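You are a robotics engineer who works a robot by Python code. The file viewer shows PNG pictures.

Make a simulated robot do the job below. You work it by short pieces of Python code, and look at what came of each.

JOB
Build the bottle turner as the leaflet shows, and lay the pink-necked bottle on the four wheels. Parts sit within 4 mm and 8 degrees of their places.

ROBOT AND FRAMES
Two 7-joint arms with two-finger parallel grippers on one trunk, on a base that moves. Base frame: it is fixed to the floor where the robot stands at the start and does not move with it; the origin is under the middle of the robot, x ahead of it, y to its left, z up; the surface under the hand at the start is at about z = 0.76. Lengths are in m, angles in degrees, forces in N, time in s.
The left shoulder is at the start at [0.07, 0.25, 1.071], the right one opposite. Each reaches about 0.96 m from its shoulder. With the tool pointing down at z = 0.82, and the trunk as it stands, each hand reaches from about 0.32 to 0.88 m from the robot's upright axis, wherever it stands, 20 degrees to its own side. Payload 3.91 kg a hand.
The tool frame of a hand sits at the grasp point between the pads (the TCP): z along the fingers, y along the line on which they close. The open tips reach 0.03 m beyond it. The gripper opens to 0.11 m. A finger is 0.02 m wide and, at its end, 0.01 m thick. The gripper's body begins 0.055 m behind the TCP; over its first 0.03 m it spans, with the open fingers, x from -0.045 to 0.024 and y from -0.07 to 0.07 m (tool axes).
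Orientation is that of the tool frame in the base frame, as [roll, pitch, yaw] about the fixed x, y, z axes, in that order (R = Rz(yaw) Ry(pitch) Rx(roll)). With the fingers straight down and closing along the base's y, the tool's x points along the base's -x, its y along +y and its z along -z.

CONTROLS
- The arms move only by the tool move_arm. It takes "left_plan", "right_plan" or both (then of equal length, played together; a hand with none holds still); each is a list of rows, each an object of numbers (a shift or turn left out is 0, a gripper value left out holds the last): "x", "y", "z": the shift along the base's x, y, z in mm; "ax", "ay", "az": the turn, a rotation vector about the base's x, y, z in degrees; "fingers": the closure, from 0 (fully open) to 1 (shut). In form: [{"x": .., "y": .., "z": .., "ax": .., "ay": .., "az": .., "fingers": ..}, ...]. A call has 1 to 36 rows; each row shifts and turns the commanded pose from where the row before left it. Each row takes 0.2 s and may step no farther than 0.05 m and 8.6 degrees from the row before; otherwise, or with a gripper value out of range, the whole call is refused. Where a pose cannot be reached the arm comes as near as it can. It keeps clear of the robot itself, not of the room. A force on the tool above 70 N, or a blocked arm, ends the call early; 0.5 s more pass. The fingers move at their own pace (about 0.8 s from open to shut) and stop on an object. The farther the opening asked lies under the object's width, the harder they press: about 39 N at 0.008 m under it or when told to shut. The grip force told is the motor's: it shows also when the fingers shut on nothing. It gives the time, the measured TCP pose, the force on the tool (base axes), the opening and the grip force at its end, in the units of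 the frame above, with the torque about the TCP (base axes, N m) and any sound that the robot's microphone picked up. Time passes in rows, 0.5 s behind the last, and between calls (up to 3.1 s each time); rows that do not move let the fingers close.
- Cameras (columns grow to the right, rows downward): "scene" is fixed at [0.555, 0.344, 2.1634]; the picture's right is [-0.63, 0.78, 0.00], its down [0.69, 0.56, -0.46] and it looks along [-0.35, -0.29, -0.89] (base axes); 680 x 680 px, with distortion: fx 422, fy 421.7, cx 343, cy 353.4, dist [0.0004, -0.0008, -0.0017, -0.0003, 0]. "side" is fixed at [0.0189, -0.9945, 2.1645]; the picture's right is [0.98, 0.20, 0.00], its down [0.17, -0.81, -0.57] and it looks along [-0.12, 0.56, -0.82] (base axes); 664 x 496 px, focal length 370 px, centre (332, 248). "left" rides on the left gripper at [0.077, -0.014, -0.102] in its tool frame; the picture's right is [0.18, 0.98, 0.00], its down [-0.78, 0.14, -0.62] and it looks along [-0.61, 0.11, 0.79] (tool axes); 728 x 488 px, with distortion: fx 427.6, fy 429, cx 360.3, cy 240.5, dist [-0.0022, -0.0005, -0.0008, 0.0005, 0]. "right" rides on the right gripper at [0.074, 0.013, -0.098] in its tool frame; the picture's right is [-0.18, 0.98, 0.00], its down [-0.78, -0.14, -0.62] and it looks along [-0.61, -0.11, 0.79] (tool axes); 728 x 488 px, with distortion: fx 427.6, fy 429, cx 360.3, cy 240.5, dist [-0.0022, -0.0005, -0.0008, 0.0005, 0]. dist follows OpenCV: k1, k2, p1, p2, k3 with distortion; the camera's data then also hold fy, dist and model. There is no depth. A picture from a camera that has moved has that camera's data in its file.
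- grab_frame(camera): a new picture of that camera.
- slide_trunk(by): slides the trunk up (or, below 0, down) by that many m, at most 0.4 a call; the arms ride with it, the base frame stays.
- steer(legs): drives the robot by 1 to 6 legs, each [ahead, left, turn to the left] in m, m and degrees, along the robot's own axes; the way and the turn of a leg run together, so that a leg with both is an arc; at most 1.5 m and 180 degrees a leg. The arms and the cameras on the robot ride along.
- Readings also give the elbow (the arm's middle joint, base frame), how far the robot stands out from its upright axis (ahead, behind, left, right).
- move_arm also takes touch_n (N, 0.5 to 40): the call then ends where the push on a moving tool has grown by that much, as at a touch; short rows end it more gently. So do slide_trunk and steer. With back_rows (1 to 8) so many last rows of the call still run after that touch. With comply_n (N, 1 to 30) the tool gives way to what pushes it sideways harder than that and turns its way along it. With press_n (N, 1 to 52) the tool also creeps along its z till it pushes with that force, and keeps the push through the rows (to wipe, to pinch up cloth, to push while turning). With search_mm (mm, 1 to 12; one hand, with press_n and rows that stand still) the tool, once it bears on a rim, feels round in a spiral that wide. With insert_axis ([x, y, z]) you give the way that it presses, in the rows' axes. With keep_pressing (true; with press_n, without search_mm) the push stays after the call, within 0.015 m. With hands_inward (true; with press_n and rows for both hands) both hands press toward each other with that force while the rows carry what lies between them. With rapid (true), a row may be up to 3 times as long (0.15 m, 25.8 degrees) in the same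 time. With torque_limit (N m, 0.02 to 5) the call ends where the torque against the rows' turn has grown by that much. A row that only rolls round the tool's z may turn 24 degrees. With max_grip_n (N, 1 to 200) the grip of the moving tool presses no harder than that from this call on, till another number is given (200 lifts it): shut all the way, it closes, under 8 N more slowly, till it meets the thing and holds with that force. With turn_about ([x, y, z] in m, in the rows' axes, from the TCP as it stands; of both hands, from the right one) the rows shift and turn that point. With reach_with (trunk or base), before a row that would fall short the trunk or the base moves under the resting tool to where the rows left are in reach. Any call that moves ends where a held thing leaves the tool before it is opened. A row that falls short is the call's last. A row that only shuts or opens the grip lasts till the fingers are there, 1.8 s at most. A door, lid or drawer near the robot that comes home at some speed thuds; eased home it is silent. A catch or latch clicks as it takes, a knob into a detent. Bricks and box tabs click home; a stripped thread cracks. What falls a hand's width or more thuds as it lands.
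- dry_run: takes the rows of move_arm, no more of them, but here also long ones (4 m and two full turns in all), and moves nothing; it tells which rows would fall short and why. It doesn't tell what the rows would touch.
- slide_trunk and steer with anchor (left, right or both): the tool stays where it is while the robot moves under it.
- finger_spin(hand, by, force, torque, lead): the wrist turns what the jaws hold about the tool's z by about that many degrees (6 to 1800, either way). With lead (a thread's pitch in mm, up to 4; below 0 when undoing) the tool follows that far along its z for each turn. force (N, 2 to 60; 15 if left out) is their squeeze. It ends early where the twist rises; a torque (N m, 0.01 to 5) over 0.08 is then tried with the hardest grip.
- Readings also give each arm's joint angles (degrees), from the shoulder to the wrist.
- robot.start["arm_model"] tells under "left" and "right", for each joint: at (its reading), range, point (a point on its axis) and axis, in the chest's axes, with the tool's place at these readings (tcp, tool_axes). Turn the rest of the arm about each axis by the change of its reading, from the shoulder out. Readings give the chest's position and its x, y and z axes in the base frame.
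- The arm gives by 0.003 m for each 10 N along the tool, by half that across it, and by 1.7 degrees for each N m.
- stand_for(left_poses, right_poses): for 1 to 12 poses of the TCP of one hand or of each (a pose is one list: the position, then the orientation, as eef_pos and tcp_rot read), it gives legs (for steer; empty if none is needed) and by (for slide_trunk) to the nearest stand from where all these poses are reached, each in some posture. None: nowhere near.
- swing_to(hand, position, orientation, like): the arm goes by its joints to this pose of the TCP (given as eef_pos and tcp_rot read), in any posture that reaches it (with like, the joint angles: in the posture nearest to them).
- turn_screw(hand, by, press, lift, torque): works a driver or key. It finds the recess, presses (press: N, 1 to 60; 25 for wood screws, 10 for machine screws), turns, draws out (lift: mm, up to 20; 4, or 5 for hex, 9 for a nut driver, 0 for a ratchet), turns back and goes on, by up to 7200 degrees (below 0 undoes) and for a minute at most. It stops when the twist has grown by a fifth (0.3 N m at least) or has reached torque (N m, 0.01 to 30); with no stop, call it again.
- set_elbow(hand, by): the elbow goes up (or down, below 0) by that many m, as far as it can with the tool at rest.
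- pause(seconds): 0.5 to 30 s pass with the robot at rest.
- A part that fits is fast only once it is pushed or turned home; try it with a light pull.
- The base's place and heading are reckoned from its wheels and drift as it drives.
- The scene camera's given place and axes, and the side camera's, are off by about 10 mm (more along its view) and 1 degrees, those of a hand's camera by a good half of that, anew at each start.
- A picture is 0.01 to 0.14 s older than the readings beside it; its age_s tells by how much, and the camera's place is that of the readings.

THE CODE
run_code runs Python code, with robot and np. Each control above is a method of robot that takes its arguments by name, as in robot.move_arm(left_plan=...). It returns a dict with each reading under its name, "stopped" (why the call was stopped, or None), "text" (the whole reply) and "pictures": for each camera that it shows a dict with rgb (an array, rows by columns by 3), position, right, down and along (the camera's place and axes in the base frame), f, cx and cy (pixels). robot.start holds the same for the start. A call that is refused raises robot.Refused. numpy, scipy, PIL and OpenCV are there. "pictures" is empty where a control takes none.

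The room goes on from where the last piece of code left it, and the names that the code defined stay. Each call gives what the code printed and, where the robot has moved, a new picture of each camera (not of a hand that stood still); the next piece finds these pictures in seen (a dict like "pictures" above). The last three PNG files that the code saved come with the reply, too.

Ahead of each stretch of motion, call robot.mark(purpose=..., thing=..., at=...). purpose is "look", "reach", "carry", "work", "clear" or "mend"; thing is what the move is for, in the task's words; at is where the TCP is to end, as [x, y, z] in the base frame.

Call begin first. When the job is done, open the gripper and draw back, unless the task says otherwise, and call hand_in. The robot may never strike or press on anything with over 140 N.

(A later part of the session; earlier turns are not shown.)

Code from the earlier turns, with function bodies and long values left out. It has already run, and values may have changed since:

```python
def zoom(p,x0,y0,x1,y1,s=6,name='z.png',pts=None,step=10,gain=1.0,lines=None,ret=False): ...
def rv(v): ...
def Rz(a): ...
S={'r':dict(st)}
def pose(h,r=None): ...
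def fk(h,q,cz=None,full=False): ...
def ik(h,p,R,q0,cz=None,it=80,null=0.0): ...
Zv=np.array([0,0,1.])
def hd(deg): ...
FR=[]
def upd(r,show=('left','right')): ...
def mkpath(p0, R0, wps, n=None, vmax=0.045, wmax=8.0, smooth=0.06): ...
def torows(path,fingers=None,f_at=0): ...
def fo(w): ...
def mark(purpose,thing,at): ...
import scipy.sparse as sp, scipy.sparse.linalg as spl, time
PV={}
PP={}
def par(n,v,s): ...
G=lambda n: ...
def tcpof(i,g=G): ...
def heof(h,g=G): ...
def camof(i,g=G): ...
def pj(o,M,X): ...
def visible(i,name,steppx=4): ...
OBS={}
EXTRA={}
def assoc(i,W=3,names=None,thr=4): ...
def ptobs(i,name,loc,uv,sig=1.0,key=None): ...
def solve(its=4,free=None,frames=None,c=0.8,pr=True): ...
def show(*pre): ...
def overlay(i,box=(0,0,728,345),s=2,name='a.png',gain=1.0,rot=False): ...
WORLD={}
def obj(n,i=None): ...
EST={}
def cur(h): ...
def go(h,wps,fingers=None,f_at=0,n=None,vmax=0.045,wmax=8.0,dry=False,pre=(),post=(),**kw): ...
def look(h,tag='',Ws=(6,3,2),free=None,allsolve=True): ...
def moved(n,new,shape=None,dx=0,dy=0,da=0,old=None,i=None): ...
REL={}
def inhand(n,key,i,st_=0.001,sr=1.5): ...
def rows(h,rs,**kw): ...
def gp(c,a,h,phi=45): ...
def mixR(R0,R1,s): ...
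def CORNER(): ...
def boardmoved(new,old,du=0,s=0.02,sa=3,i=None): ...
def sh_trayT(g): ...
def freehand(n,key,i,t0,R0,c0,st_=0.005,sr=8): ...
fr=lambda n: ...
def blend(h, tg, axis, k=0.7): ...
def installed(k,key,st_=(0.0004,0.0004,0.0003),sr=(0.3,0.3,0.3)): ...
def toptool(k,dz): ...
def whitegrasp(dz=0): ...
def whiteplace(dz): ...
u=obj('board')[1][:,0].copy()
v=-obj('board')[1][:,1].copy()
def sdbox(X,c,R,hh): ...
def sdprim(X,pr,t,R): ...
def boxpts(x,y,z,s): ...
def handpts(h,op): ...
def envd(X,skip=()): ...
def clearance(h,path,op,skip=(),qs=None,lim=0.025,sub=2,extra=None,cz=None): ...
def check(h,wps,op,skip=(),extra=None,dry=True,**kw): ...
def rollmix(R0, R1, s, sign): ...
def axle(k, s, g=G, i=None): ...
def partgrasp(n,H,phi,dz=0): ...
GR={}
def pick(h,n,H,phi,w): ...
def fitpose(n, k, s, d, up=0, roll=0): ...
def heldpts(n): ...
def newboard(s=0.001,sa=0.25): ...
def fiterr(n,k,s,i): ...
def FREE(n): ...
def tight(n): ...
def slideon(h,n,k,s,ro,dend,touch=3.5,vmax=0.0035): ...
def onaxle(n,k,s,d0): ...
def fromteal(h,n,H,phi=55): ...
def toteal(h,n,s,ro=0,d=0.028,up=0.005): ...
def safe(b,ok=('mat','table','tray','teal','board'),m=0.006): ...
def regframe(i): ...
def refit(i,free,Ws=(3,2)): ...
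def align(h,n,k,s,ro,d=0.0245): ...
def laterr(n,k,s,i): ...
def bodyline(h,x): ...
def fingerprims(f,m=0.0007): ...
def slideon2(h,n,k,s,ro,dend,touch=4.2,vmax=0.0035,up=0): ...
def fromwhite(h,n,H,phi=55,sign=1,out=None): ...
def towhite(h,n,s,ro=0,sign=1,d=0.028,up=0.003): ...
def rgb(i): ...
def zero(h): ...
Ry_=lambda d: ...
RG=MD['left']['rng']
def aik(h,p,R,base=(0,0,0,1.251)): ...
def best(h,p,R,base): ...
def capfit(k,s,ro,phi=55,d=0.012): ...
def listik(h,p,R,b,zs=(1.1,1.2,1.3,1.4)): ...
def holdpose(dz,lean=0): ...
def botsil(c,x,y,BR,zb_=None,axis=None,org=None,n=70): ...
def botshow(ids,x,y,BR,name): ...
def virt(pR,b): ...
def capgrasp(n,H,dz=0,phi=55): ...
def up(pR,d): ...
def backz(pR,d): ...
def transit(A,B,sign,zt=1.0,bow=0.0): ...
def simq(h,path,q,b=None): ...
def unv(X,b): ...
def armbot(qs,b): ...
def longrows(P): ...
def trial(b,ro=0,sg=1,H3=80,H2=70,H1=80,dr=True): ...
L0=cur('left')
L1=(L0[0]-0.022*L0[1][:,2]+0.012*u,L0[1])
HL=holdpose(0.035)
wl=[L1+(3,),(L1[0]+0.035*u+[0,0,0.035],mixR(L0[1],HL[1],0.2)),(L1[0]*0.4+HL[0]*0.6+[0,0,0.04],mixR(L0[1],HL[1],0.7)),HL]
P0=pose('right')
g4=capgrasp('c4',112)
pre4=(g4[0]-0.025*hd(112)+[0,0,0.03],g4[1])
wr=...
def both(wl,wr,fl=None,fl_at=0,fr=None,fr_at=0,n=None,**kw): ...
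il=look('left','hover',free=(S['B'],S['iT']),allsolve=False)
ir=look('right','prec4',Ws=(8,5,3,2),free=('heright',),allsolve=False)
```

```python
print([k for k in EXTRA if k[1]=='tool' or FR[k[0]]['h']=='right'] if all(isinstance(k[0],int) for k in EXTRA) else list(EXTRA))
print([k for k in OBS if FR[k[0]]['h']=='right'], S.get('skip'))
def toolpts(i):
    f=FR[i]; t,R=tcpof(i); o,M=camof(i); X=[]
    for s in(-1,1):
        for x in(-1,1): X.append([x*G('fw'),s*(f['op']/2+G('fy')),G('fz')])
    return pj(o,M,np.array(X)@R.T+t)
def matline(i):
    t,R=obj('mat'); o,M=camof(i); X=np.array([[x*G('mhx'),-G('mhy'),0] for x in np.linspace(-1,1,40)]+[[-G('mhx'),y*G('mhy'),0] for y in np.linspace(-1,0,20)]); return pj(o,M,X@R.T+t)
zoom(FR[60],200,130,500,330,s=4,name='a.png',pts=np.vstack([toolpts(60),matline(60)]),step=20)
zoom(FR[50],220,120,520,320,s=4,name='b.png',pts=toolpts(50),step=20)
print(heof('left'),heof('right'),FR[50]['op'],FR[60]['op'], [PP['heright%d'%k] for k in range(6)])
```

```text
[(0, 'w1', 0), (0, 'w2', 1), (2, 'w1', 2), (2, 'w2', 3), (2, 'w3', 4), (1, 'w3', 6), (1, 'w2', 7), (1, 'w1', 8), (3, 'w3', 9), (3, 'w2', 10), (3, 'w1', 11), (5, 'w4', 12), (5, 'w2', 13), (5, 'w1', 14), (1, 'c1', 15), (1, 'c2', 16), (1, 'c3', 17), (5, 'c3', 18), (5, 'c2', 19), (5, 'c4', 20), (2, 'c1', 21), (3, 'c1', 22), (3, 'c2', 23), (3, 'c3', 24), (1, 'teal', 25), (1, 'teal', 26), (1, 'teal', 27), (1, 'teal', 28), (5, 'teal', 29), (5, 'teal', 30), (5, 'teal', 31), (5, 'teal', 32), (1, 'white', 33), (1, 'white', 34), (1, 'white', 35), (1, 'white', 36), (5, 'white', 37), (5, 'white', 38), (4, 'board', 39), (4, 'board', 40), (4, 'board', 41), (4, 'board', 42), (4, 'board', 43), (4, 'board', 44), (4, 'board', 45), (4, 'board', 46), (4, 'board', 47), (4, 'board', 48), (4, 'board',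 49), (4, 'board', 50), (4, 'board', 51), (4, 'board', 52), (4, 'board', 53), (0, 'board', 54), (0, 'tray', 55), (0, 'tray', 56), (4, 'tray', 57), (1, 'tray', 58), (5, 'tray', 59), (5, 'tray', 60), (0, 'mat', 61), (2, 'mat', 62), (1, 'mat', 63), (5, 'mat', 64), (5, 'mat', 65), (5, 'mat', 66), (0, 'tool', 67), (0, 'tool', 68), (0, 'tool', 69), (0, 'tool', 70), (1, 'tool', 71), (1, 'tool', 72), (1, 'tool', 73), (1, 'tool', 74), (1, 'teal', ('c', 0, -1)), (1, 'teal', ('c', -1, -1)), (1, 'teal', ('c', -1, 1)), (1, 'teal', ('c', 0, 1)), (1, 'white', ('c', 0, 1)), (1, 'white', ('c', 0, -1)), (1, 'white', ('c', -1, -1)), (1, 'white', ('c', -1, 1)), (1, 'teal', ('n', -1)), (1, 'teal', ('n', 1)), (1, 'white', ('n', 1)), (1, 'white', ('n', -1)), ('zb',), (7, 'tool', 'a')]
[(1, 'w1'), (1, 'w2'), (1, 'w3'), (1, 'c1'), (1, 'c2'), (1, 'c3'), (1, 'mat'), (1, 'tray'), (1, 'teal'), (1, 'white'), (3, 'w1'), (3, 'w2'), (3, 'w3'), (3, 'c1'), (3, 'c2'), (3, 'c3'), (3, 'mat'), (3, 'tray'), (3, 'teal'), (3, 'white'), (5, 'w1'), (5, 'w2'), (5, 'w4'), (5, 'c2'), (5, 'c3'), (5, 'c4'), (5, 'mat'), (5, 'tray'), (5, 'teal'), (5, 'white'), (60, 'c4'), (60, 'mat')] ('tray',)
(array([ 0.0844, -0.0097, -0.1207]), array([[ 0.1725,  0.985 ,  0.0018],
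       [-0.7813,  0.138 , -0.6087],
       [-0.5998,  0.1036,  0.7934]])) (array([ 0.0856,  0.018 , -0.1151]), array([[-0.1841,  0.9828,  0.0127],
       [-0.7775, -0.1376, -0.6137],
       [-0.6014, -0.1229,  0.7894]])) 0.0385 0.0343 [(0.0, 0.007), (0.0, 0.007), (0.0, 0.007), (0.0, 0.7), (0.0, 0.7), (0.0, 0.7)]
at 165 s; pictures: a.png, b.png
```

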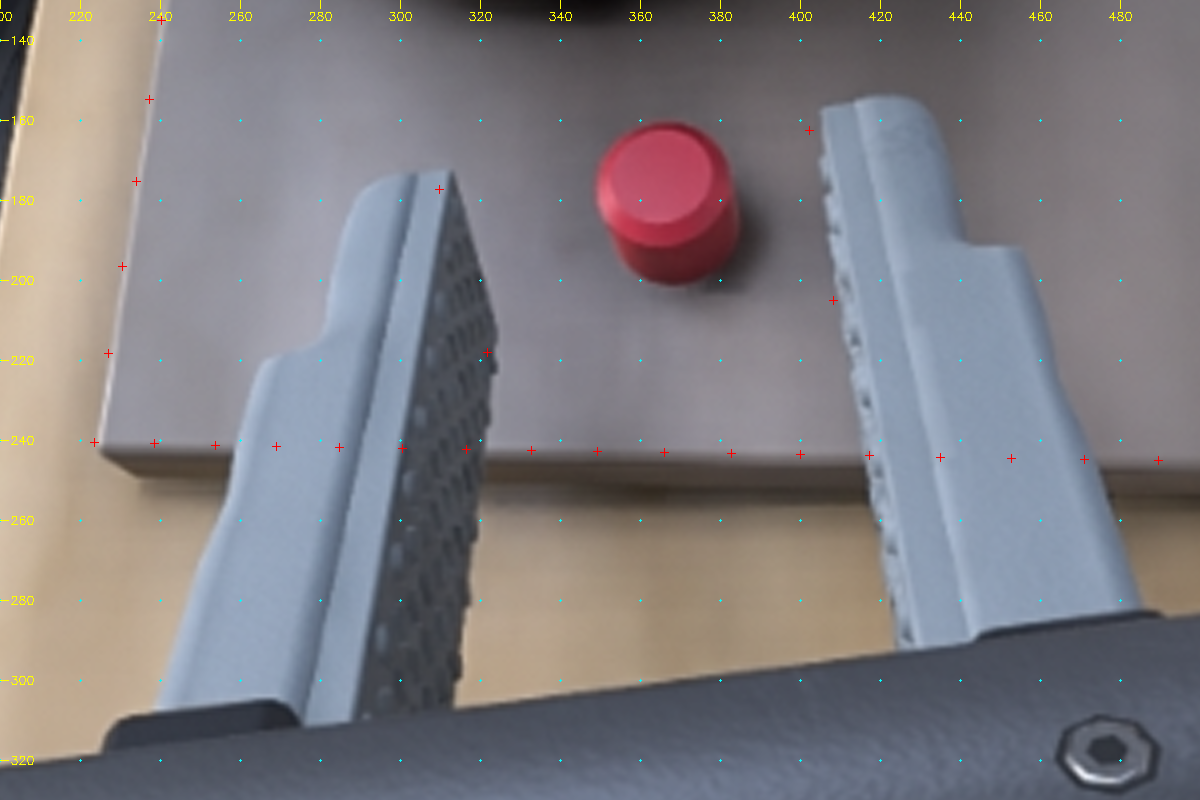

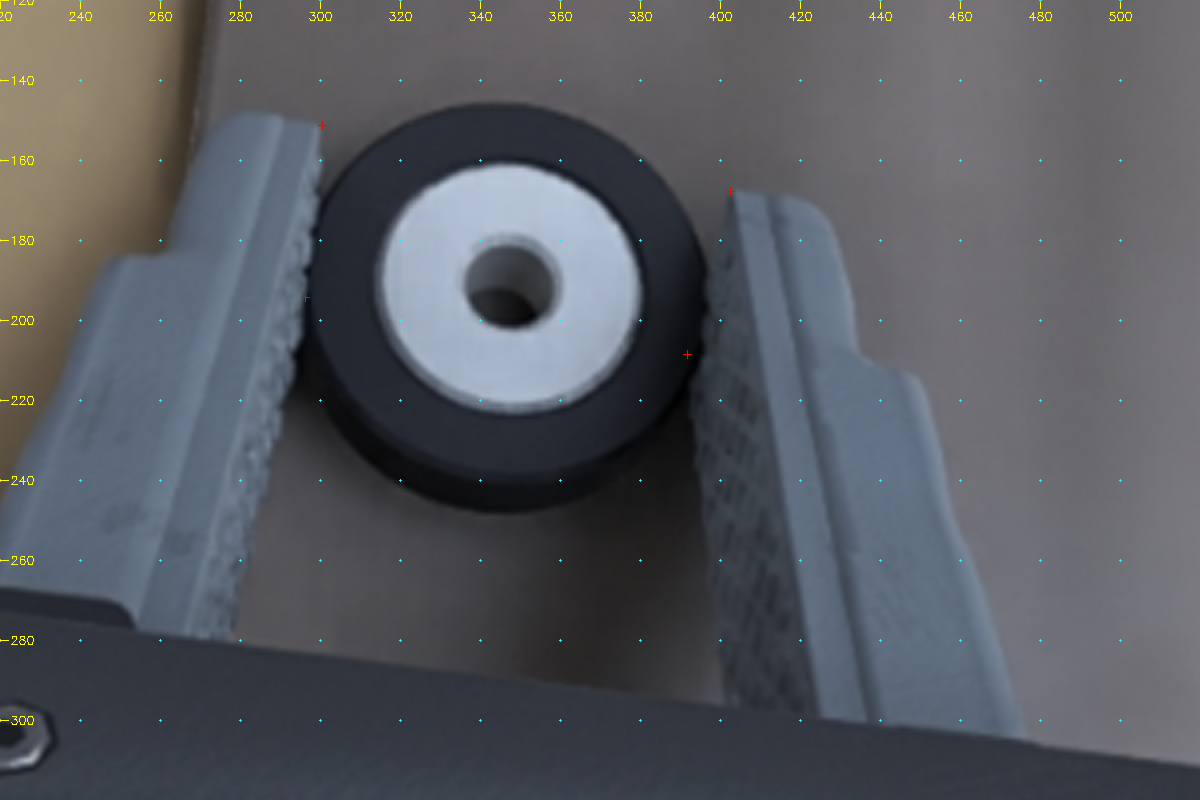

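```python
def tipobs(i,x,s,uv,sig=0.6):
    ptobs(i,'tool',lambda g:[x*g('fw'),s*(FR[i]['op']/2+g('fy')),g('fz')],np.array(uv,float),sig,key=('tip',x,s))
tipobs(60,1,-1,(312.5,172.7)); tipobs(60,1,1,(405.2,156.5)); tipobs(60,-1,-1,(324,212.5),1.2)
tipobs(50,1,-1,(300.2,151.2)); tipobs(50,1,1,(403,167.3))
ptobs(60,'mat',lambda g:[-g('mhx'),-g('mhy'),0],np.array([224.8,242.6]),0.7,key='corner')
t0=time.time()
solve(3)
for i in(1,3,5,60): assoc(i,2)
solve(2); print(time.time()-t0)
show('heright','heleft','f60_',['c4x','c4y','cr','ch','fz','fw','fy','zm','zb'])
EST['right']=tcpof(60); EST['left']=tcpof(59)
zoom(FR[60],200,130,500,330,s=4,name='a.png',pts=np.vstack([toolpts(60),matline(60),visible(60,'c4')[1]]),step=20)
print(cur('right')[0],capgrasp('c4',112)[0])
```

```text
n 10527 median|r| 0.196
n 10589 median|r| 0.195
2.912632703781128
heright0=0.0125(0.0003)  heright1=0.0017(0.0003)  heright2=-0.0204(0.0005)  heright3=-0.1244(0.0858)  heright4=0.0113(0.0809)  heright5=0.0636(0.0670)
heleft0=0.0078(0.0002)  heleft1=0.0040(0.0001)  heleft2=-0.0186(0.0003)  heleft3=-0.6233(0.0408)  heleft4=0.2687(0.0358)  heleft5=-0.3343(0.0355)
f60_0=-0.0004(0.0004)  f60_1=0.0015(0.0005)  f60_2=-0.0006(0.0006)  f60_3=0.0014(0.1174)  f60_4=0.0179(0.1155)  f60_5=-0.0688(0.1115)
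cr=0.0079(0.0000)  ch=0.0122(0.0001)  zm=0.7725(0.0003)  zb=0.7861(0.0003)  fw=0.0096(0.0001)  fz=0.0290(0.0004)  fy=0.0008(0.0001)  c4x=0.5194(0.0003)  c4y=-0.2901(0.0004)
[ 0.536  -0.3286  0.8298] [ 0.5257 -0.3056  0.8002]
at 165 s; pictures: a.png
```

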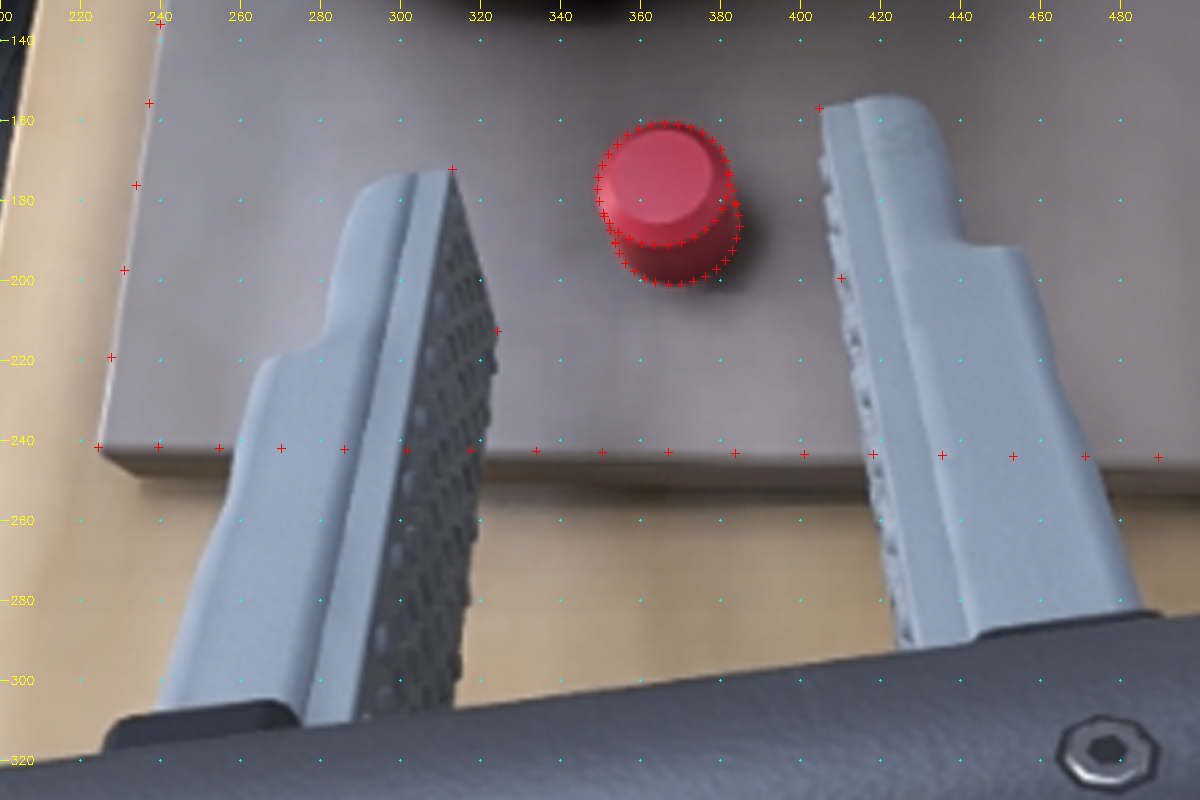

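```python
par('ctr',0.0059,0.0005); par('cH',0.014,0.001)
def sh_cap2(g): return [('C',0,0,g('cr'),g('cr'),0,g('ch'),0,'tbs'),('c',0,0,g('ctr'),g('ctr'),0,g('cH'),0,'t')]
for n in('c1','c2','c3','c4'):
    WORLD[n]=(sh_cap2,WORLD[n][1])
    for i in(13,14,49,50,60): FR[i]['objs'][n]=WORLD[n]; assoc(i,2,[n])
solve(2); show(['cr','ch','ctr','cH'])
def pickcap(n,H):
    h='right'
    go(h,[capgrasp(n,H)],vmax=0.014)
    rows(h,[{'fingers':fo(0.005)}])
    moved(n,n+'g')
    i=look(h,n+'grip',Ws=(6,4,2,2),free=n+'g',allsolve=False); show([n+'x',n+'y',n+'gx',n+'gy'])
    inhand(n,'h'+n+'_',i,0.0004,1.0); GR[n]=55; tight(n)
    t,R=REL[n](G); print('in hand',t,R[:,2],'corner',CORNER())
    overlay(i,(270,120,450,260),6,gain=1.2)
    return i
ig=pickcap('c4',112)
```

```text
n 10727 median|r| 0.195
cr=0.0079(0.0000)  ch=0.0122(0.0001)  ctr=0.0060(0.0000)  cH=0.0145(0.0001)
t 166.4 stopped None chest [0.0025, 0.0001, 1.2511] {"right joints allow a turn about the tool's z of": [310.0, -60.0]}
  right [0.5252, -0.3061, 0.8003] [-179.9, -55.2, 111.8] F [0.6, 0.0, 0.9] T [0.0, 0.01, -0.01] op 0.0343 gf 0.1 q [54.3, 52.7, -86.4, 72.3, -45.0, 72.6, -115.0] el [0.2815, -0.5565, 1.0993]
  off target mm [-0.5 -0.5  0.1] deg [ 0.16  0.13 -0.12]
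t 167.0 stopped None chest [0.0025, 0.0001, 1.2511] {'left_mean force': [-0.38, 0.04, -0.08], 'right_mean force': [0.14, -0.09, -0.02], "right joints allow a turn about the tool's z of": [310.0, -60.0]}
  right [0.525, -0.3062, 0.8005] [-179.7, -55.2, 111.6] F [0.7, 0.3, 0.4] T [0.02, 0.0, -0.01] op 0.0149 gf 38.8 q [54.3, 52.7, -86.5, 72.3, -45.0, 72.6, -114.9] el [0.28, -0.5564, 1.1012]
frame 61 right c4grip
n 57 median|r| 0.606
n 66 median|r| 0.216
tcp est [ 0.5248 -0.3067  0.8004] [-179.7074  -55.1133  111.7076]
f61_0=-0.0007(0.0004)  f61_1=-0.0002(0.0009)  f61_2=-0.0002(0.0006)  f61_3=-0.0064(0.1164)  f61_4=0.0035(0.1179)  f61_5=0.0074(0.1121)
c4x=0.5195(0.0000)  c4y=-0.2901(0.0000)  c4gx=0.5188(0.0003)  c4gy=-0.2922(0.0009)
in hand [-0.0139 -0.      0.0289] [ 0.8203 -0.0029 -0.5719] corner [-0.01    0.      0.0305]
at 167 s; pictures: scene, right, side, a.png
```

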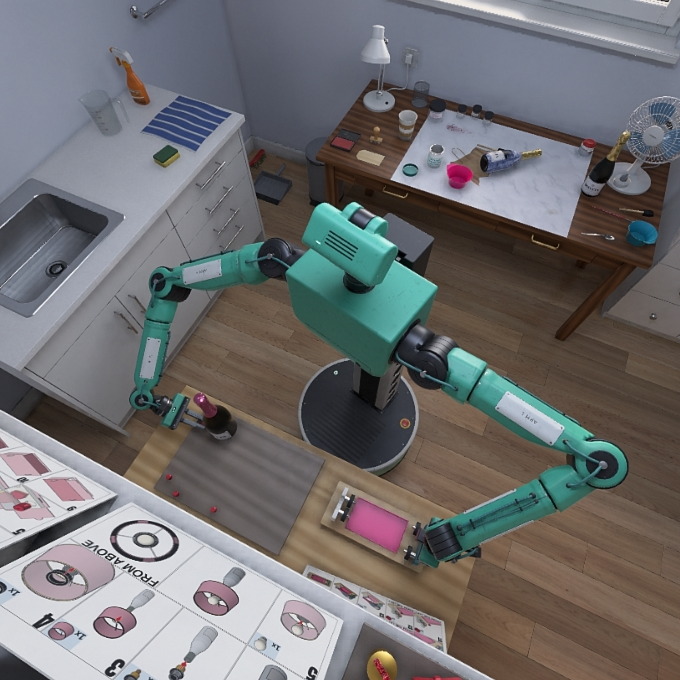

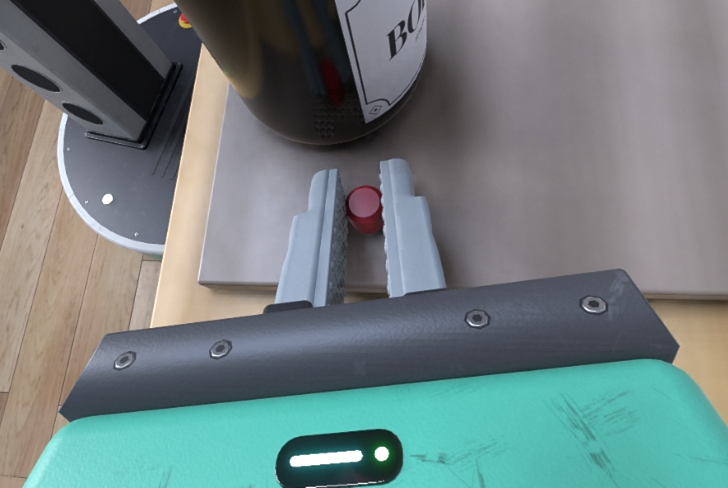

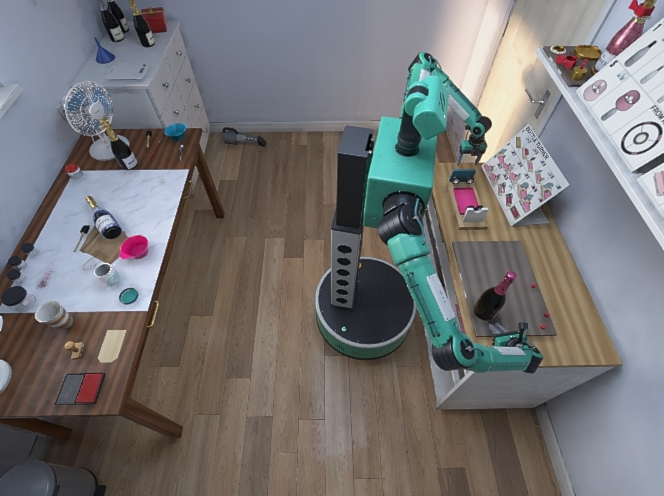

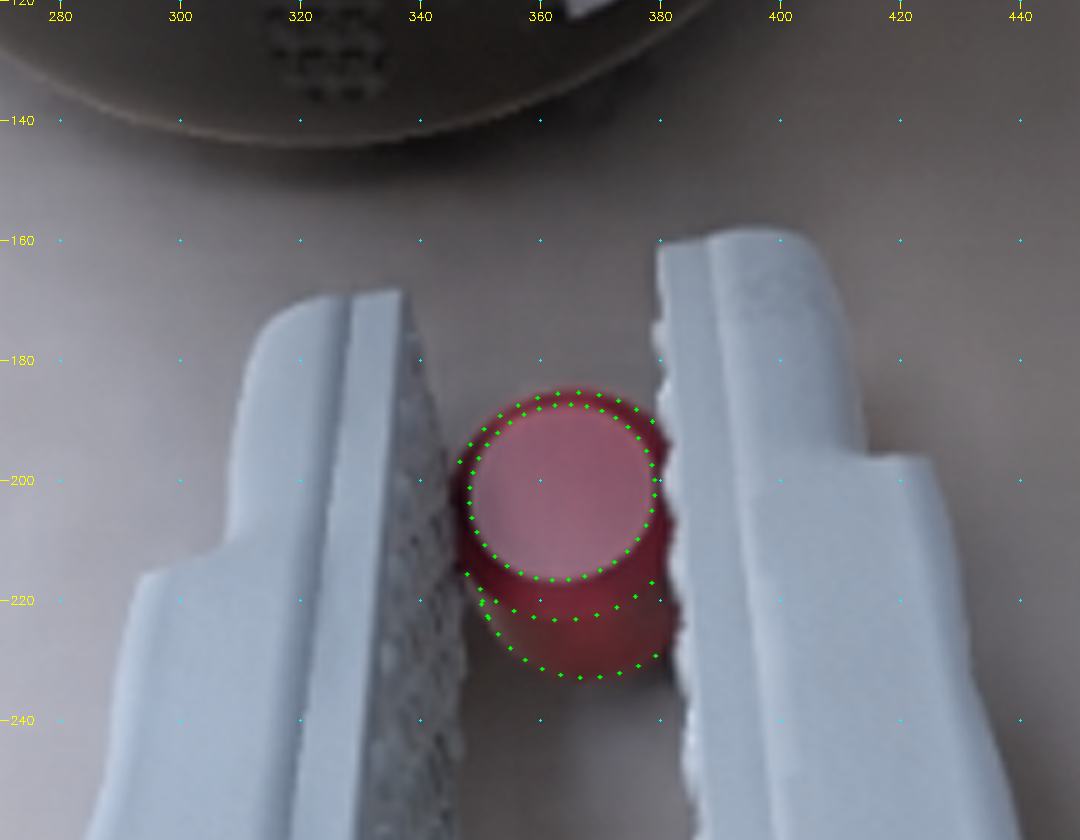

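```python
def posik(h,q,p):
    q=q.copy()
    for k in range(20):
        pp,RR,pts,axs=fk(h,q,None,True); e=p-pp
        if np.linalg.norm(e)<1e-4: break
        J=np.cross(axs,pp-pts).T[:,:4]; q[:4]+=np.clip(np.degrees(J.T@np.linalg.solve(J@J.T+1e-4*np.eye(3),e)),-10,10)
    return q,fk(h,q)[1]
def nearik(h,B,like):
    Q,m,el=aik(h,B[0],B[1],curbase()); d=np.linalg.norm(Q-like,axis=1)+np.maximum(15-m,0)*10
    return ik(h,B[0],B[1],Q[d.argmin()])[0]
def curbase():
    r=S['r']; c=r['chest position']; x=r['chest axes'][0]; return (c[0],c[1],np.degrees(np.arctan2(x[1],x[0])),c[2])
def jplan(h,qA,A,B,like,zt=None,bow=np.zeros(3),its=2,n=10,b6=0):
    qA=ik(h,A[0],A[1],qA)[0]; qB=nearik(h,B,np.array(like,float))
    for it in range(its):
        w=[]
        for s in np.arange(1,n)/n:
            p=A[0]*(1-s)+B[0]*s; k=np.sin(np.pi*s)**0.7
            if zt is not None: p[2]+=k*(zt-(A[0][2]+B[0][2])/2)
            p=p+bow*k; q=qA*(1-s)+qB*s; q[5]+=b6*np.sin(np.pi*s); w.append((p,posik(h,q,p)[1]))
        w.append(B[:2]); qs=simq(h,mkpath(A[0],A[1],w),qA)
        if np.abs(qs[-1]-qB).max()<90: qB=qs[-1]
    return w,qs
def rep(nm,qs,b):
    Q=np.array(qs); print(nm,len(qs),np.round(Q[-1]),'margin',np.round(np.minimum(Q-RG[:,0],RG[:,1]-Q).min(0)),'bottle %.3f'%armbot(qs,b),'step',np.abs(np.diff(Q,axis=0)).max().round(),np.round(unv(fk('right',Q[-1],None,True)[2][3],b),2))
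LT=[60,20,-105,85,45,-30,35]; LW=[65,15,-105,75,-100,95,10]; LC=[10,70,-70,60,15,50,-135]
def trial(b,H3=75,H2=70,H1=85):
    g=cur('right'); lift=(np.array([0.57,-0.33,1.14-(b[3]-1.251)]),rv(v*20)@g[1])
    q=simq('right',mkpath(*g,[backz(g,0.05),lift]),np.array(S['r']['right_joint angles'],float))[-1]; print(b,'lift',np.round(q),lift[1][:,2])
    A=(unv(lift[0],b),Rz(b[2])@lift[1]); cb=lambda k,s:backz(capfit(k,s,0,d=0.026),0.05); cg=lambda n,H:capgrasp(n,H,0.05)
    for nm,B,L,zt in(('Tn',cb('T',1),LT,1.06),('c3',cg('c3',H3),LC,1.0),('Tf',cb('T',-1),LT,1.0),('c2',cg('c2',H2),LC,1.0),('Wf',cb('W',-1),LW,0.98),('c1',cg('c1',H1),LC,0.98),('Wn',cb('W',1),LW,0.98)):
        w,qs=jplan('right',q,virt(A,b),virt(B,b),L,zt-(b[3]-1.251)); q=qs[-1]; rep(nm,qs,b); A=B
for b in((0,0,45,1.36),(0,0,45,1.31),(0,0,52,1.36),(0,0,52,1.41)): trial(b)
```

```text
-21.] 0.607
   short [ 162.  147. -147.  144.    8.  -74.  -27.] 0.584
   short [ 162.  147. -147.  144.    8.  -75.  -34.] 0.57
   short [ 163.  147. -147.  144.    9.  -77.  -42.] 0.56
   short [ 163.  147. -147.  144.   10.  -78.  -51.] 0.552
   short [ 164.  147. -147.  144.   11.  -80.  -59.] 0.544
   short [ 164.  147. -147.  144.   11.  -81.  -67.] 0.537
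   short [ 165.  147. -147.  144.   11.  -83.  -74.] 0.531
   short [ 165.  147. -147.  144.   11.  -84.  -82.] 0.526
   short [ 165.  147. -147.  144.   11.  -86.  -90.] 0.52
   short [ 165.  147. -147.  144.   10.  -87.  -98.] 0.516
   short [ 165.  147. -147.  144.    9.  -88. -106.] 0.511
   short [ 165.  147. -147.  144.    8.  -88. -113.] 0.507
   short [ 165.  147. -147.  144.    8.  -89. -121.] 0.498
   short [ 167.  147. -147.  142.   23.  -86. -126.] 0.397
   short [ 167.  147. -147.  136.   36.  -82. -131.] 0.305
   short [ 164.  147. -147.  131.   47.  -76. -135.] 0.224
   short [ 161.  147. -147.  127.   55.  -72. -144.] 0.157
   short [ 157.  147. -147.  124.   62.  -69. -155.] 0.095
   short [ 153.  147. -147.  120.   68.  -67. -168.] 0.041
   short [ 113.  110. -147.  116.   93.  -22. -172.] 0.006
   short [ 112.  112. -146.  113.   97.  -23. -172.] 0.073
   short [ 121.  118. -147.  109.   97.  -31. -172.] 0.145
   short [ 127.  124. -147.  103.   96.  -39. -172.] 0.222
   short [ 128.  127. -147.   97.   99.  -40. -172.] 0.298
   short [ 143.  145. -138.   92.   89.  -59. -172.] 0.372
   short [ 147.  147. -135.   86.   91.  -58. -172.] 0.416
   short [ 149.  147. -132.   83.   92.  -59. -172.] 0.438
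c2 31 [ 149.  147. -132.   83.   92.  -59. -172.] margin [ 3.  0.  0.  0. 65. 26.  0.] bottle -0.023 step 46.0 [ 0.33 -0.36  1.07]
   short [ 149.  147. -132.   83.   92.  -59. -172.] 0.438
   short [ 148.  147. -133.   84.   92.  -57. -172.] 0.414
   short [ 146.  147. -136.   86.   92.  -53. -172.] 0.371
   short [ 143.  147. -138.   89.   91.  -48. -172.] 0.319
   short [ 140.  147. -140.   91.   90.  -44. -172.] 0.268
   short [ 138.  146. -142.   93.   89.  -41. -172.] 0.21
   short [ 138.  147. -142.   95.   82.  -39. -172.] 0.145
   short [ 124.  131. -147.   96.   96.  -21. -172.] 0.079
   short [ 128.  136. -147.   98.   89.  -29. -172.] 0.032
   short [ 135.  143. -147.  117.   68.  -40. -172.] 0.02
   short [ 102.  107. -147.  116.   76.   -1. -158.] 0.01
   short [ 149.  147. -132.   83.   92.  -59. -172.] 0.438
   short [ 148.  147. -133.   84.   92.  -57. -172.] 0.414
   short [ 146.  147. -135.   86.   92.  -53. -172.] 0.371
   short [ 143.  147. -138.   89.   91.  -49. -172.] 0.319
   short [ 141.  147. -140.   91.   91.  -45. -172.] 0.269
   short [ 138.  146. -142.   93.   90.  -41. -172.] 0.213
   short [ 135.  143. -144.   95.   88.  -37. -172.] 0.15
   short [ 136.  144. -144.   96.   82.  -39. -172.] 0.095
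   short [ 129.  137. -147.   97.   90.  -31. -172.] 0.038
   short [ 140.  147. -147.  118.   68.  -47. -172.] 0.013
   short [ 136.  139. -147.  119.   78.  -39. -172.] 0.059
Wf 36 [  87.    5. -137.   73.  -70.   77.    8.] margin [21.  0.  0. 25. 72. 38.  0.] bottle -0.038 step 53.0 [0.5  0.2  1.32]
c1 24 [  41.   83. -111.   82.   46.   40. -161.] margin [80. 28. 10. 52. 94. 38. 11.] bottle 0.088 step 11.0 [ 0.57 -0.31  1.31]
Wn 25 [  87.    4. -136.   78.  -70.   77.   14.] margin [80. 27. 11. 50. 94. 38. 11.] bottle 0.088 step 11.0 [0.49 0.21 1.32]
(0, 0, 52, 1.41) lift [  62.   55.  -79.   69.  -27.   92. -111.] [-0.3414  0.9031 -0.2603]
Tn 30 [ 28.  29. -65.  93.  34. -44.   5.] margin [ 94.  52.  59.  41. 129.  23.  61.] bottle 0.060 step 6.0 [ 0.49 -0.07  1.1 ]
c3 24 [ -40.   47.   21.   57.  -38.   57. -116.] margin [  0.  52.  76.  24. 116.  58.  56.] bottle 0.041 step 51.0 [ 0.38 -0.41  1.19]
   short [-66. 111.  -0. 110.  69.  35. -94.] 0.026
   short [-66. 122.  -4. 111.  84.  45. -95.] 0.06
   short [-66. 124.  -4. 112.  91.  47. -93.] 0.095
   short [-66. 130.  -4. 113.  97.  54. -88.] 0.117
   short [-66. 137.  -4. 114. 102.  58. -80.] 0.142
   short [-66. 140.   1. 114. 106.  58. -72.] 0.152
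   short [-66. 147.   1. 114. 111.  61. -63.] 0.166
   short [-66. 147.   5. 113. 114.  56. -57.] 0.181
   short [-66. 147.   9. 112. 116.  51. -49.] 0.198
   short [-66. 147.  13. 110. 121.  44. -45.] 0.223
   short [-66. 147.  18. 108. 126.  38. -40.] 0.252
   short [-66. 147.  22. 106. 136.  32. -41.] 0.296
   short [-66. 147.  25. 103. 146.  28. -44.] 0.338
   short [-66. 147.  26. 102. 152.  26. -46.] 0.361
   short [-66. 111.  -0. 110.  69.  35. -94.] 0.026
   short [-66. 122.  -4. 111.  84.  45. -95.] 0.06
   short [-66. 124.  -4. 112.  91.  47. -93.] 0.095
   short [-66. 130.  -4. 113.  97.  54. -88.] 0.117
   short [-66. 137.  -4. 114. 102.  58. -80.] 0.142
   short [-66. 140.   1. 114. 106.  58. -72.] 0.152
   short [-66. 147.   1. 114. 111.  61. -63.] 0.166
   short [-66. 147.   5. 113. 114.  56. -57.] 0.181
   short [-66. 147.   9. 112. 116.  51. -49.] 0.198
   short [-66. 147.  13. 110. 121.  44. -45.] 0.223
   short [-66. 147.  18. 108. 126.  38. -40.] 0.252
   short [-66. 147.  22. 106. 136.  32. -41.] 0.296
   short [-66. 147.  25. 103. 146.  28. -44.] 0.338
   short [-66. 147.  26. 102. 152.  26. -46.] 0.361
Tf 31 [-66. 147.  26. 102. 152.  26. -46.] margin [  0.   0. 121.  30.  12.  54.  56.] bottle 0.029 step 37.0 [0.6  0.02 1.53]
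   short [-66. 147.  26. 102. 152.  26. -46.] 0.361
   short [-66. 147.  26. 103. 151.  27. -49.] 0.344
   short [-66. 147.  25. 105. 150.  28. -55.] 0.311
   short [-66. 147.  23. 106. 148.  29. -62.] 0.273
   short [-66. 147.  20. 108. 143.  30. -67.] 0.231
   short [-66. 147.  16. 111. 135.  31. -68.] 0.181
   short [-66. 147.  11. 112. 128.  34. -70.] 0.138
   short [-66. 147.   5. 114. 122.  38. -74.] 0.102
   short [-66. 144.  -0. 116. 117.  44. -79.] 0.089
   short [-66. 134.   0. 116. 113.  46. -85.] 0.086
   short [-66. 140.  -7. 117. 116.  62. -81.] 0.105
   short [-66. 137.  -7. 118. 118.  70. -82.] 0.129
   short [-66. 135.  -7. 119. 119.  77. -82.] 0.155
   short [-66. 133.  -6. 120. 120.  85. -82.] 0.184
   short [-66. 132.  -6. 120. 121.  94. -82.] 0.216
   short [-66. 132.  -7. 120. 121.  97. -84.] 0.219
   short [-66. 129.  -7. 118. 119.  93. -89.] 0.197
   short [ -66.  119.   -7.  116.  113.   82. -100.] 0.157
   short [ -66.  117.   -8.  115.  111.   79. -105.] 0.136
   short [ -66.  111.   -9.  113.  106.   70. -111.] 0.09
   short [ -65.  102.  -11.  110.   99.   60. -117.] 0.047
   short [-66. 147.  26. 102. 152.  26. -46.] 0.361
   short [-66. 147.  26. 103. 151.  27. -48.] 0.343
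   short [-66. 147.  24. 105. 148.  28. -53.] 0.31
   short [-66. 147.  22. 106. 144.  29. -58.] 0.271
   short [-66. 147.  19. 108. 138.  31. -61.] 0.228
   short [-66. 147.  15. 110. 128.  34. -61.] 0.182
   short [-66. 147.   9. 112. 121.  37. -63.] 0.144
   short [-66. 147.   4. 113. 115.  41. -67.] 0.114
   short [-66. 144.  -0. 114. 110.  45. -73.] 0.096
   short [-66. 134.  -0. 114. 103.  43. -81.] 0.079
   short [-66. 139.  -7. 115. 109.  58. -82.] 0.097
   short [-66. 135.  -7. 116. 110.  65. -84.] 0.118
   short [-66. 131.  -6. 116. 111.  71. -86.] 0.142
   short [-66. 126.  -5. 116. 111.  76. -88.] 0.167
   short [-66. 121.  -4. 116. 110.  81. -90.] 0.193
   short [-66. 117.  -5. 116. 109.  82. -95.] 0.188
   short [ -66.  114.   -6.  114.  107.   82. -102.] 0.171
   short [ -66.  111.   -8.  112.  106.   82. -109.] 0.154
   short [ -66.  112.   -9.  111.  105.   82. -112.] 0.144
c2 33 [ -36.   69.  -22.   64.   24.   42. -144.] margin [  0.   0. 121.  28.  12.  33.  28.] bottle -0.022 step 40.0 [ 0.49 -0.39  1.28]
Wf 24 [  56.   14.  -89.   66. -115.  105.    5.] margin [30. 37. 58. 56. 49. 10. 28.] bottle 0.107 step 10.0 [0.5  0.11 1.19]
c1 20 [ -27.   64.  -17.   74.   -9.   35. -128.] margin [39. 37. 58. 52. 49. 10. 44.] bottle 0.057 step 12.0 [ 0.48 -0.37  1.24]
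Wn 21 [  56.   13.  -91.   71. -113.  105.   11.] margin [39. 36. 56. 51. 51. 10. 44.] bottle 0.057 step 12.0 [0.5  0.11 1.19]
at 167 s; pictures: none, as the robot has not moved
```

```python
def simq(h,path,q,b=None):
    out=[]; bad=0
    for p,R in path:
        q,e=ik(h,p,R,q,it=30); out.append(q); bad=max(bad,e)
    if bad>2e-3: print('   SHORT',round(bad,3))
    return out
def jplan(h,qA,A,B,like,zt=None,bow=np.zeros(3),n=20,lead=1.0):
    q=ik(h,A[0],A[1],qA)[0]; Q,m,el=aik(h,B[0],B[1],curbase()); like=np.array(like,float)
    ok=(np.sign(Q[:,5])==np.sign(like[5]))&(m>8)&(np.abs(Q-like).max(1)<80); Q=Q[ok]; w=[]; R=A[1]
    for k in range(1,n):
        s=k/n; p=A[0]*(1-s)+B[0]*s; kk=np.sin(np.pi*s)**0.7
        if zt is not None: p[2]+=kk*(zt-(A[0][2]+B[0][2])/2)
        p=p+bow*kk; qB=ik(h,B[0],B[1],Q[np.linalg.norm(Q-q,axis=1).argmin()])[0]
        R=posik(h,q+(qB-q)*min(1,lead/(n-k+1)),p)[1]; q=ik(h,p,R,q,it=30)[0]; w.append((p,R))
    w.append(B[:2]); return w,simq(h,mkpath(A[0],A[1],w),qA)
for b in((0,0,45,1.36),(0,0,45,1.31),(0,0,52,1.36)): trial(b)
```

```text
(0, 0, 45, 1.36) lift [  66.   58.  -78.   73.  -26.   92. -106.] [-0.3414  0.9031 -0.2603]
Tn 30 [ 36.  25. -71.  94.  38. -49.   6.] margin [102.  48.  61.  36. 126.  23.  66.] bottle 0.032 step 6.0 [ 0.49 -0.08  1.06]
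c3 24 [  25.   83. -101.   68.   44.   53. -154.] margin [ 91.  48.  46.  21. 120.  62.  18.] bottle 0.010 step 11.0 [ 0.52 -0.39  1.3 ]
Tf 24 [ 35.  24. -61.  86.  47. -50. -10.] margin [ 91.  47.  46.  25. 109.  62.  18.] bottle -0.003 step 8.0 [ 0.48 -0.07  1.06]
c2 24 [  11.   83.  -78.   74.   43.   41. -152.] margin [ 77.  47.  69.  26. 117.  65.  20.] bottle -0.010 step 9.0 [ 0.52 -0.39  1.29]
Wf 26 [  76.    3. -117.   65.  -88.   93.    6.] margin [77. 26. 30. 55. 76. 22. 20.] bottle 0.092 step 10.0 [0.5  0.14 1.25]
c1 20 [  17.   78.  -73.   81.   18.   32. -141.] margin [83. 26. 30. 46. 76. 22. 31.] bottle 0.076 step 14.0 [ 0.52 -0.38  1.27]
Wn 23 [  79.    1. -123.   70.  -82.   88.   12.] margin [83. 24. 24. 50. 82. 27. 31.] bottle 0.076 step 11.0 [0.49 0.16 1.27]
(0, 0, 45, 1.31) lift [  70.   59.  -77.   76.  -24.   93. -101.] [-0.3414  0.9031 -0.2603]
Tn 30 [ 43.  27. -75. 101.  41. -52.  12.] margin [100.  50.  60.  31. 123.  22.  71.] bottle 0.032 step 6.0 [ 0.52 -0.07  1.05]
c3 24 [  62.   91. -133.   76.   39.   50. -151.] margin [107.  43.  14.  15. 123.  63.  21.] bottle 0.016 step 14.0 [ 0.51 -0.41  1.29]
Tf 25 [ 51.  30. -79.  92.  53. -45.   5.] margin [103.  44.  14.  21. 108.  65.  21.] bottle 0.018 step 8.0 [ 0.55 -0.06  1.09]
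c2 30 [  16.   90.  -81.   81.   43.   40. -152.] margin [ 76.  47.  66.  22. 111.  70.  20.] bottle 0.028 step 21.0 [ 0.51 -0.41  1.29]
Wf 27 [  77.    7. -109.   71.  -91.  100.    8.] margin [82. 30. 38. 50. 73. 15. 20.] bottle 0.065 step 10.0 [0.52 0.12 1.21]
c1 19 [  22.   84.  -76.   89.   18.   30. -139.] margin [88. 30. 38. 40. 73. 15. 33.] bottle 0.078 step 15.0 [ 0.52 -0.39  1.26]
Wn 24 [  80.    4. -116.   76.  -85.   95.   15.] margin [88. 27. 31. 45. 79. 20. 33.] bottle 0.073 step 11.0 [0.51 0.14 1.23]
(0, 0, 52, 1.36) lift [  66.   58.  -78.   73.  -26.   92. -106.] [-0.3414  0.9031 -0.2603]
Tn 30 [ 31.  32. -66. 100.  35. -49.  10.] margin [ 97.  55.  61.  34. 128.  23.  66.] bottle 0.057 step 6.0 [ 0.51 -0.07  1.06]
c3 24 [  35.   84. -128.   67.   62.   65. -162.] margin [ 97.  44.  19.  19. 102.  50.  10.] bottle 0.035 step 12.0 [ 0.57 -0.33  1.31]
Tf 25 [ 38.  34. -68.  92.  47. -43.   2.] margin [101.  46.  19.  24. 102.  50.  10.] bottle 0.034 step 9.0 [ 0.54 -0.06  1.1 ]
c2 24 [  29.   85. -112.   73.   62.   52. -162.] margin [ 95.  48.  35.  25. 102.  63.  10.] bottle 0.065 step 10.0 [ 0.56 -0.33  1.31]
Wf 27 [  82.   10. -127.   73.  -79.   84.   10.] margin [87. 33. 20. 55. 85. 31. 10.] bottle 0.106 step 9.0 [0.52 0.18 1.29]
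c1 23 [  30.   84.  -99.   82.   44.   39. -160.] margin [85. 33. 20. 54. 85. 31. 12.] bottle 0.087 step 11.0 [ 0.57 -0.32  1.3 ]
Wn 25 [  83.    7. -129.   78.  -77.   82.   16.] margin [85. 30. 18. 49. 87. 33. 12.] bottle 0.087 step 11.0 [0.51 0.19 1.3 ]
at 167 s; pictures: none, as the robot has not moved
```

```python
for LT in([70,15,-120,85,-125,30,-150],[60,20,-105,85,45,-30,35]):
    print(LT)
    for du,yaw,cz in((0,52,1.36),(0.08,45,1.33),(0.1,40,1.30)): trial((round(du*u[0],3),round(du*u[1],3),yaw,cz),65,65,85)
```

```text
[70, 15, -120, 85, -125, 30, -150]
(np.float64(-0.0), np.float64(0.0), 52, 1.36) lift [  66.   58.  -78.   73.  -26.   92. -106.] [-0.3414  0.9031 -0.2603]
Tn 22 [  55.   35.  -97.  100. -148.   37. -144.] margin [99. 58. 50. 36. 16. 23. 28.] bottle 0.159 step 8.0 [ 0.58 -0.01  1.16]
c3 31 [  37.   86. -129.   74.   73.   61. -166.] margin [103.  47.  18.  26.  16.  54.   6.] bottle 0.107 step 15.0 [ 0.56 -0.33  1.32]
Tf 31 [  61.   36. -102.   92. -134.   28. -154.] margin [100.  50.  18.  35.  30.  54.   6.] bottle 0.106 step 11.0 [ 0.59 -0.01  1.19]
c2 30 [  37.   86. -120.   77.   70.   51. -166.] margin [103.  50.  27.  29.  30.  64.   6.] bottle 0.112 step 13.0 [ 0.57 -0.33  1.32]
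Wf 28 [  86.    7. -134.   73.  -72.   79.    9.] margin [83. 30. 13. 54. 92. 36.  6.] bottle 0.097 step 9.0 [0.51 0.19 1.32]
c1 24 [  38.   83. -108.   82.   46.   40. -161.] margin [81. 30. 13. 55. 92. 36. 11.] bottle 0.088 step 11.0 [ 0.57 -0.32  1.31]
Wn 25 [  87.    4. -136.   78.  -70.   77.   14.] margin [81. 27. 11. 50. 94. 38. 11.] bottle 0.088 step 11.0 [0.49 0.21 1.33]
(np.float64(-0.018), np.float64(0.078), 45, 1.33) lift [  68.   59.  -77.   75.  -25.   92. -103.] [-0.3414  0.9031 -0.2603]
Tn 22 [  55.   39.  -97.  108. -144.   38. -151.] margin [97. 62. 50. 29. 20. 23. 21.] bottle 0.139 step 8.0 [ 0.56 -0.03  1.14]
c3 30 [  46.   87. -131.   66.   57.   60. -154.] margin [105.  46.  16.  22.  20.  55.  18.] bottle 0.077 step 12.0 [ 0.5  -0.32  1.29]
Tf 30 [  64.   40. -103.  100. -130.   29. -160.] margin [100.  47.  16.  29.  34.  55.  12.] bottle 0.075 step 9.0 [ 0.58 -0.02  1.18]
c2 30 [  48.   87. -124.   70.   53.   51. -152.] margin [100.  50.  23.  30.  34.  64.  12.] bottle 0.081 step 10.0 [ 0.51 -0.32  1.3 ]
Wf 26 [  88.   10. -130.   84.  -79.   82.   12.] margin [81. 33. 17. 51. 85. 33. 20.] bottle 0.071 step 9.0 [0.53 0.19 1.3 ]
c1 23 [  49.   84. -113.   78.   29.   43. -147.] margin [79. 33. 17. 51. 85. 33. 25.] bottle 0.062 step 10.0 [ 0.52 -0.3   1.29]
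Wn 23 [  88.    8. -131.   89.  -78.   81.   18.] margin [80. 31. 16. 45. 86. 34. 25.] bottle 0.062 step 11.0 [0.52 0.2  1.31]
(np.float64(-0.023), np.float64(0.097), 40, 1.3) lift [  70.   60.  -77.   77.  -24.   93. -100.] [-0.3414  0.9031 -0.2603]
Tn 22 [  58.   37.  -97.  110. -138.   40. -156.] margin [96. 60. 50. 28. 26. 22. 16.] bottle 0.111 step 7.0 [ 0.55 -0.04  1.12]
c3 30 [  45.   89. -117.   67.   41.   54. -145.] margin [109.  46.  30.  20.  26.  61.  16.] bottle 0.065 step 13.0 [ 0.46 -0.35  1.28]
Tf 30 [  65.   38. -101.  102. -124.   33. -167.] margin [105.  47.  30.  28.  40.  61.   5.] bottle 0.060 step 7.0 [ 0.57 -0.03  1.16]
c2 29 [  49.   88. -114.   71.   37.   45. -142.] margin [101.  51.  33.  30.  40.  69.   5.] bottle 0.064 step 7.0 [ 0.46 -0.34  1.27]
Wf 25 [  86.   11. -123.   86.  -84.   90.   11.] margin [83. 34. 24. 48. 80. 25. 30.] bottle 0.055 step 9.0 [0.53 0.16 1.27]
c1 22 [  47.   84. -102.   79.   13.   42. -134.] margin [81. 34. 24. 48. 80. 25. 38.] bottle 0.045 step 10.0 [ 0.48 -0.33  1.26]
Wn 22 [  87.    9. -123.   91.  -83.   89.   17.] margin [82. 32. 24. 43. 81. 26. 38.] bottle 0.045 step 12.0 [0.52 0.17 1.27]
[60, 20, -105, 85, 45, -30, 35]
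(np.float64(-0.0), np.float64(0.0), 52, 1.36) lift [  66.   58.  -78.   73.  -26.   92. -106.] [-0.3414  0.9031 -0.2603]
Tn 30 [ 31.  32. -66. 100.  35. -49.  10.] margin [ 97.  55.  61.  34. 128.  23.  66.] bottle 0.057 step 6.0 [ 0.51 -0.07  1.06]
c3 25 [  35.   86. -128.   74.   72.   60. -166.] margin [94. 43. 19. 19. 92. 55.  6.] bottle 0.029 step 17.0 [ 0.56 -0.33  1.32]
Tf 24 [ 37.  34. -67.  92.  47. -44.   1.] margin [101.  45.  19.  23.  92.  55.   6.] bottle 0.026 step 10.0 [ 0.54 -0.06  1.09]
c2 32 [  -1.   86.  -79.   77.   66.   49. -164.] margin [58. 44. 68. 23. 98. 66.  8.] bottle 0.050 step 21.0 [ 0.56 -0.34  1.31]
Wf 28 [  69.   16. -104.   73.  -98.   99.   11.] margin [65. 39. 43. 54. 66. 16.  8.] bottle 0.101 step 10.0 [0.53 0.13 1.22]
c1 20 [  12.   84.  -79.   82.   40.   38. -157.] margin [78. 39. 43. 43. 66. 16. 15.] bottle 0.085 step 18.0 [ 0.56 -0.33  1.3 ]
Wn 25 [  75.   12. -115.   78.  -89.   92.   17.] margin [78. 35. 32. 50. 75. 23. 15.] bottle 0.085 step 11.0 [0.53 0.16 1.25]
(np.float64(-0.018), np.float64(0.078), 45, 1.33) lift [  68.   59.  -77.   75.  -25.   92. -103.] [-0.3414  0.9031 -0.2603]
Tn 30 [ 37.  38. -75. 108.  39. -48.  11.] margin [102.  61.  59.  28. 125.  23.  69.] bottle 0.055 step 6.0 [ 0.51 -0.07  1.07]
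c3 23 [  55.   86. -141.   66.   59.   60. -155.] margin [103.  40.   6.  15. 105.  55.  17.] bottle 0.009 step 11.0 [ 0.51 -0.32  1.29]
Tf 25 [ 48.  40. -82. 100.  52. -39.   5.] margin [101.  41.   6.  21. 104.  55.  17.] bottle -0.012 step 9.0 [ 0.55 -0.05  1.12]
c2 24 [  54.   86. -131.   70.   54.   51. -153.] margin [109.  45.  16.  22. 110.  64.  19.] bottle 0.030 step 9.0 [ 0.51 -0.31  1.3 ]
Wf 26 [  91.    7. -136.   84.  -74.   78.   11.] margin [77. 30. 11. 51. 90. 37. 19.] bottle 0.070 step 9.0 [0.52 0.2  1.32]
c1 23 [  55.   84. -120.   78.   30.   44. -148.] margin [75. 30. 11. 51. 90. 37. 24.] bottle 0.063 step 10.0 [ 0.52 -0.3   1.29]
Wn 23 [  92.    5. -136.   89.  -73.   76.   17.] margin [76. 28. 11. 45. 91. 39. 24.] bottle 0.063 step 11.0 [0.51 0.22 1.33]
(np.float64(-0.023), np.float64(0.097), 40, 1.3) lift [  70.   60.  -77.   77.  -24.   93. -100.] [-0.3414  0.9031 -0.2603]
Tn 29 [ 45.  37. -80. 110.  43. -48.  12.] margin [100.  60.  59.  25. 121.  22.  72.] bottle 0.034 step 6.0 [ 0.51 -0.07  1.07]
c3 25 [  40.   89. -111.   67.   41.   54. -145.] margin [ 99.  41.  36.  13. 121.  61.  27.] bottle 0.012 step 16.0 [ 0.45 -0.35  1.28]
Tf 24 [ 42.  36. -71. 102.  54. -49.  -5.] margin [106.  43.  36.  18. 108.  61.  27.] bottle -0.005 step 9.0 [ 0.51 -0.07  1.06]
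c2 24 [  39.   88. -103.   71.   36.   45. -142.] margin [100.  46.  44.  19. 110.  66.  30.] bottle -0.002 step 14.0 [ 0.46 -0.35  1.27]
Wf 25 [  81.   13. -115.   86.  -90.   96.   11.] margin [88. 36. 32. 49. 74. 19. 30.] bottle 0.056 step 10.0 [0.54 0.14 1.23]
c1 22 [  38.   84.  -91.   79.   11.   42. -133.] margin [87. 36. 32. 48. 74. 19. 39.] bottle 0.044 step 10.0 [ 0.47 -0.33  1.25]
Wn 22 [  81.   12. -115.   91.  -90.   96.   18.] margin [88. 35. 32. 44. 74. 19. 39.] bottle 0.044 step 11.0 [0.53 0.15 1.23]
at 167 s; pictures: none, as the robot has not moved
```

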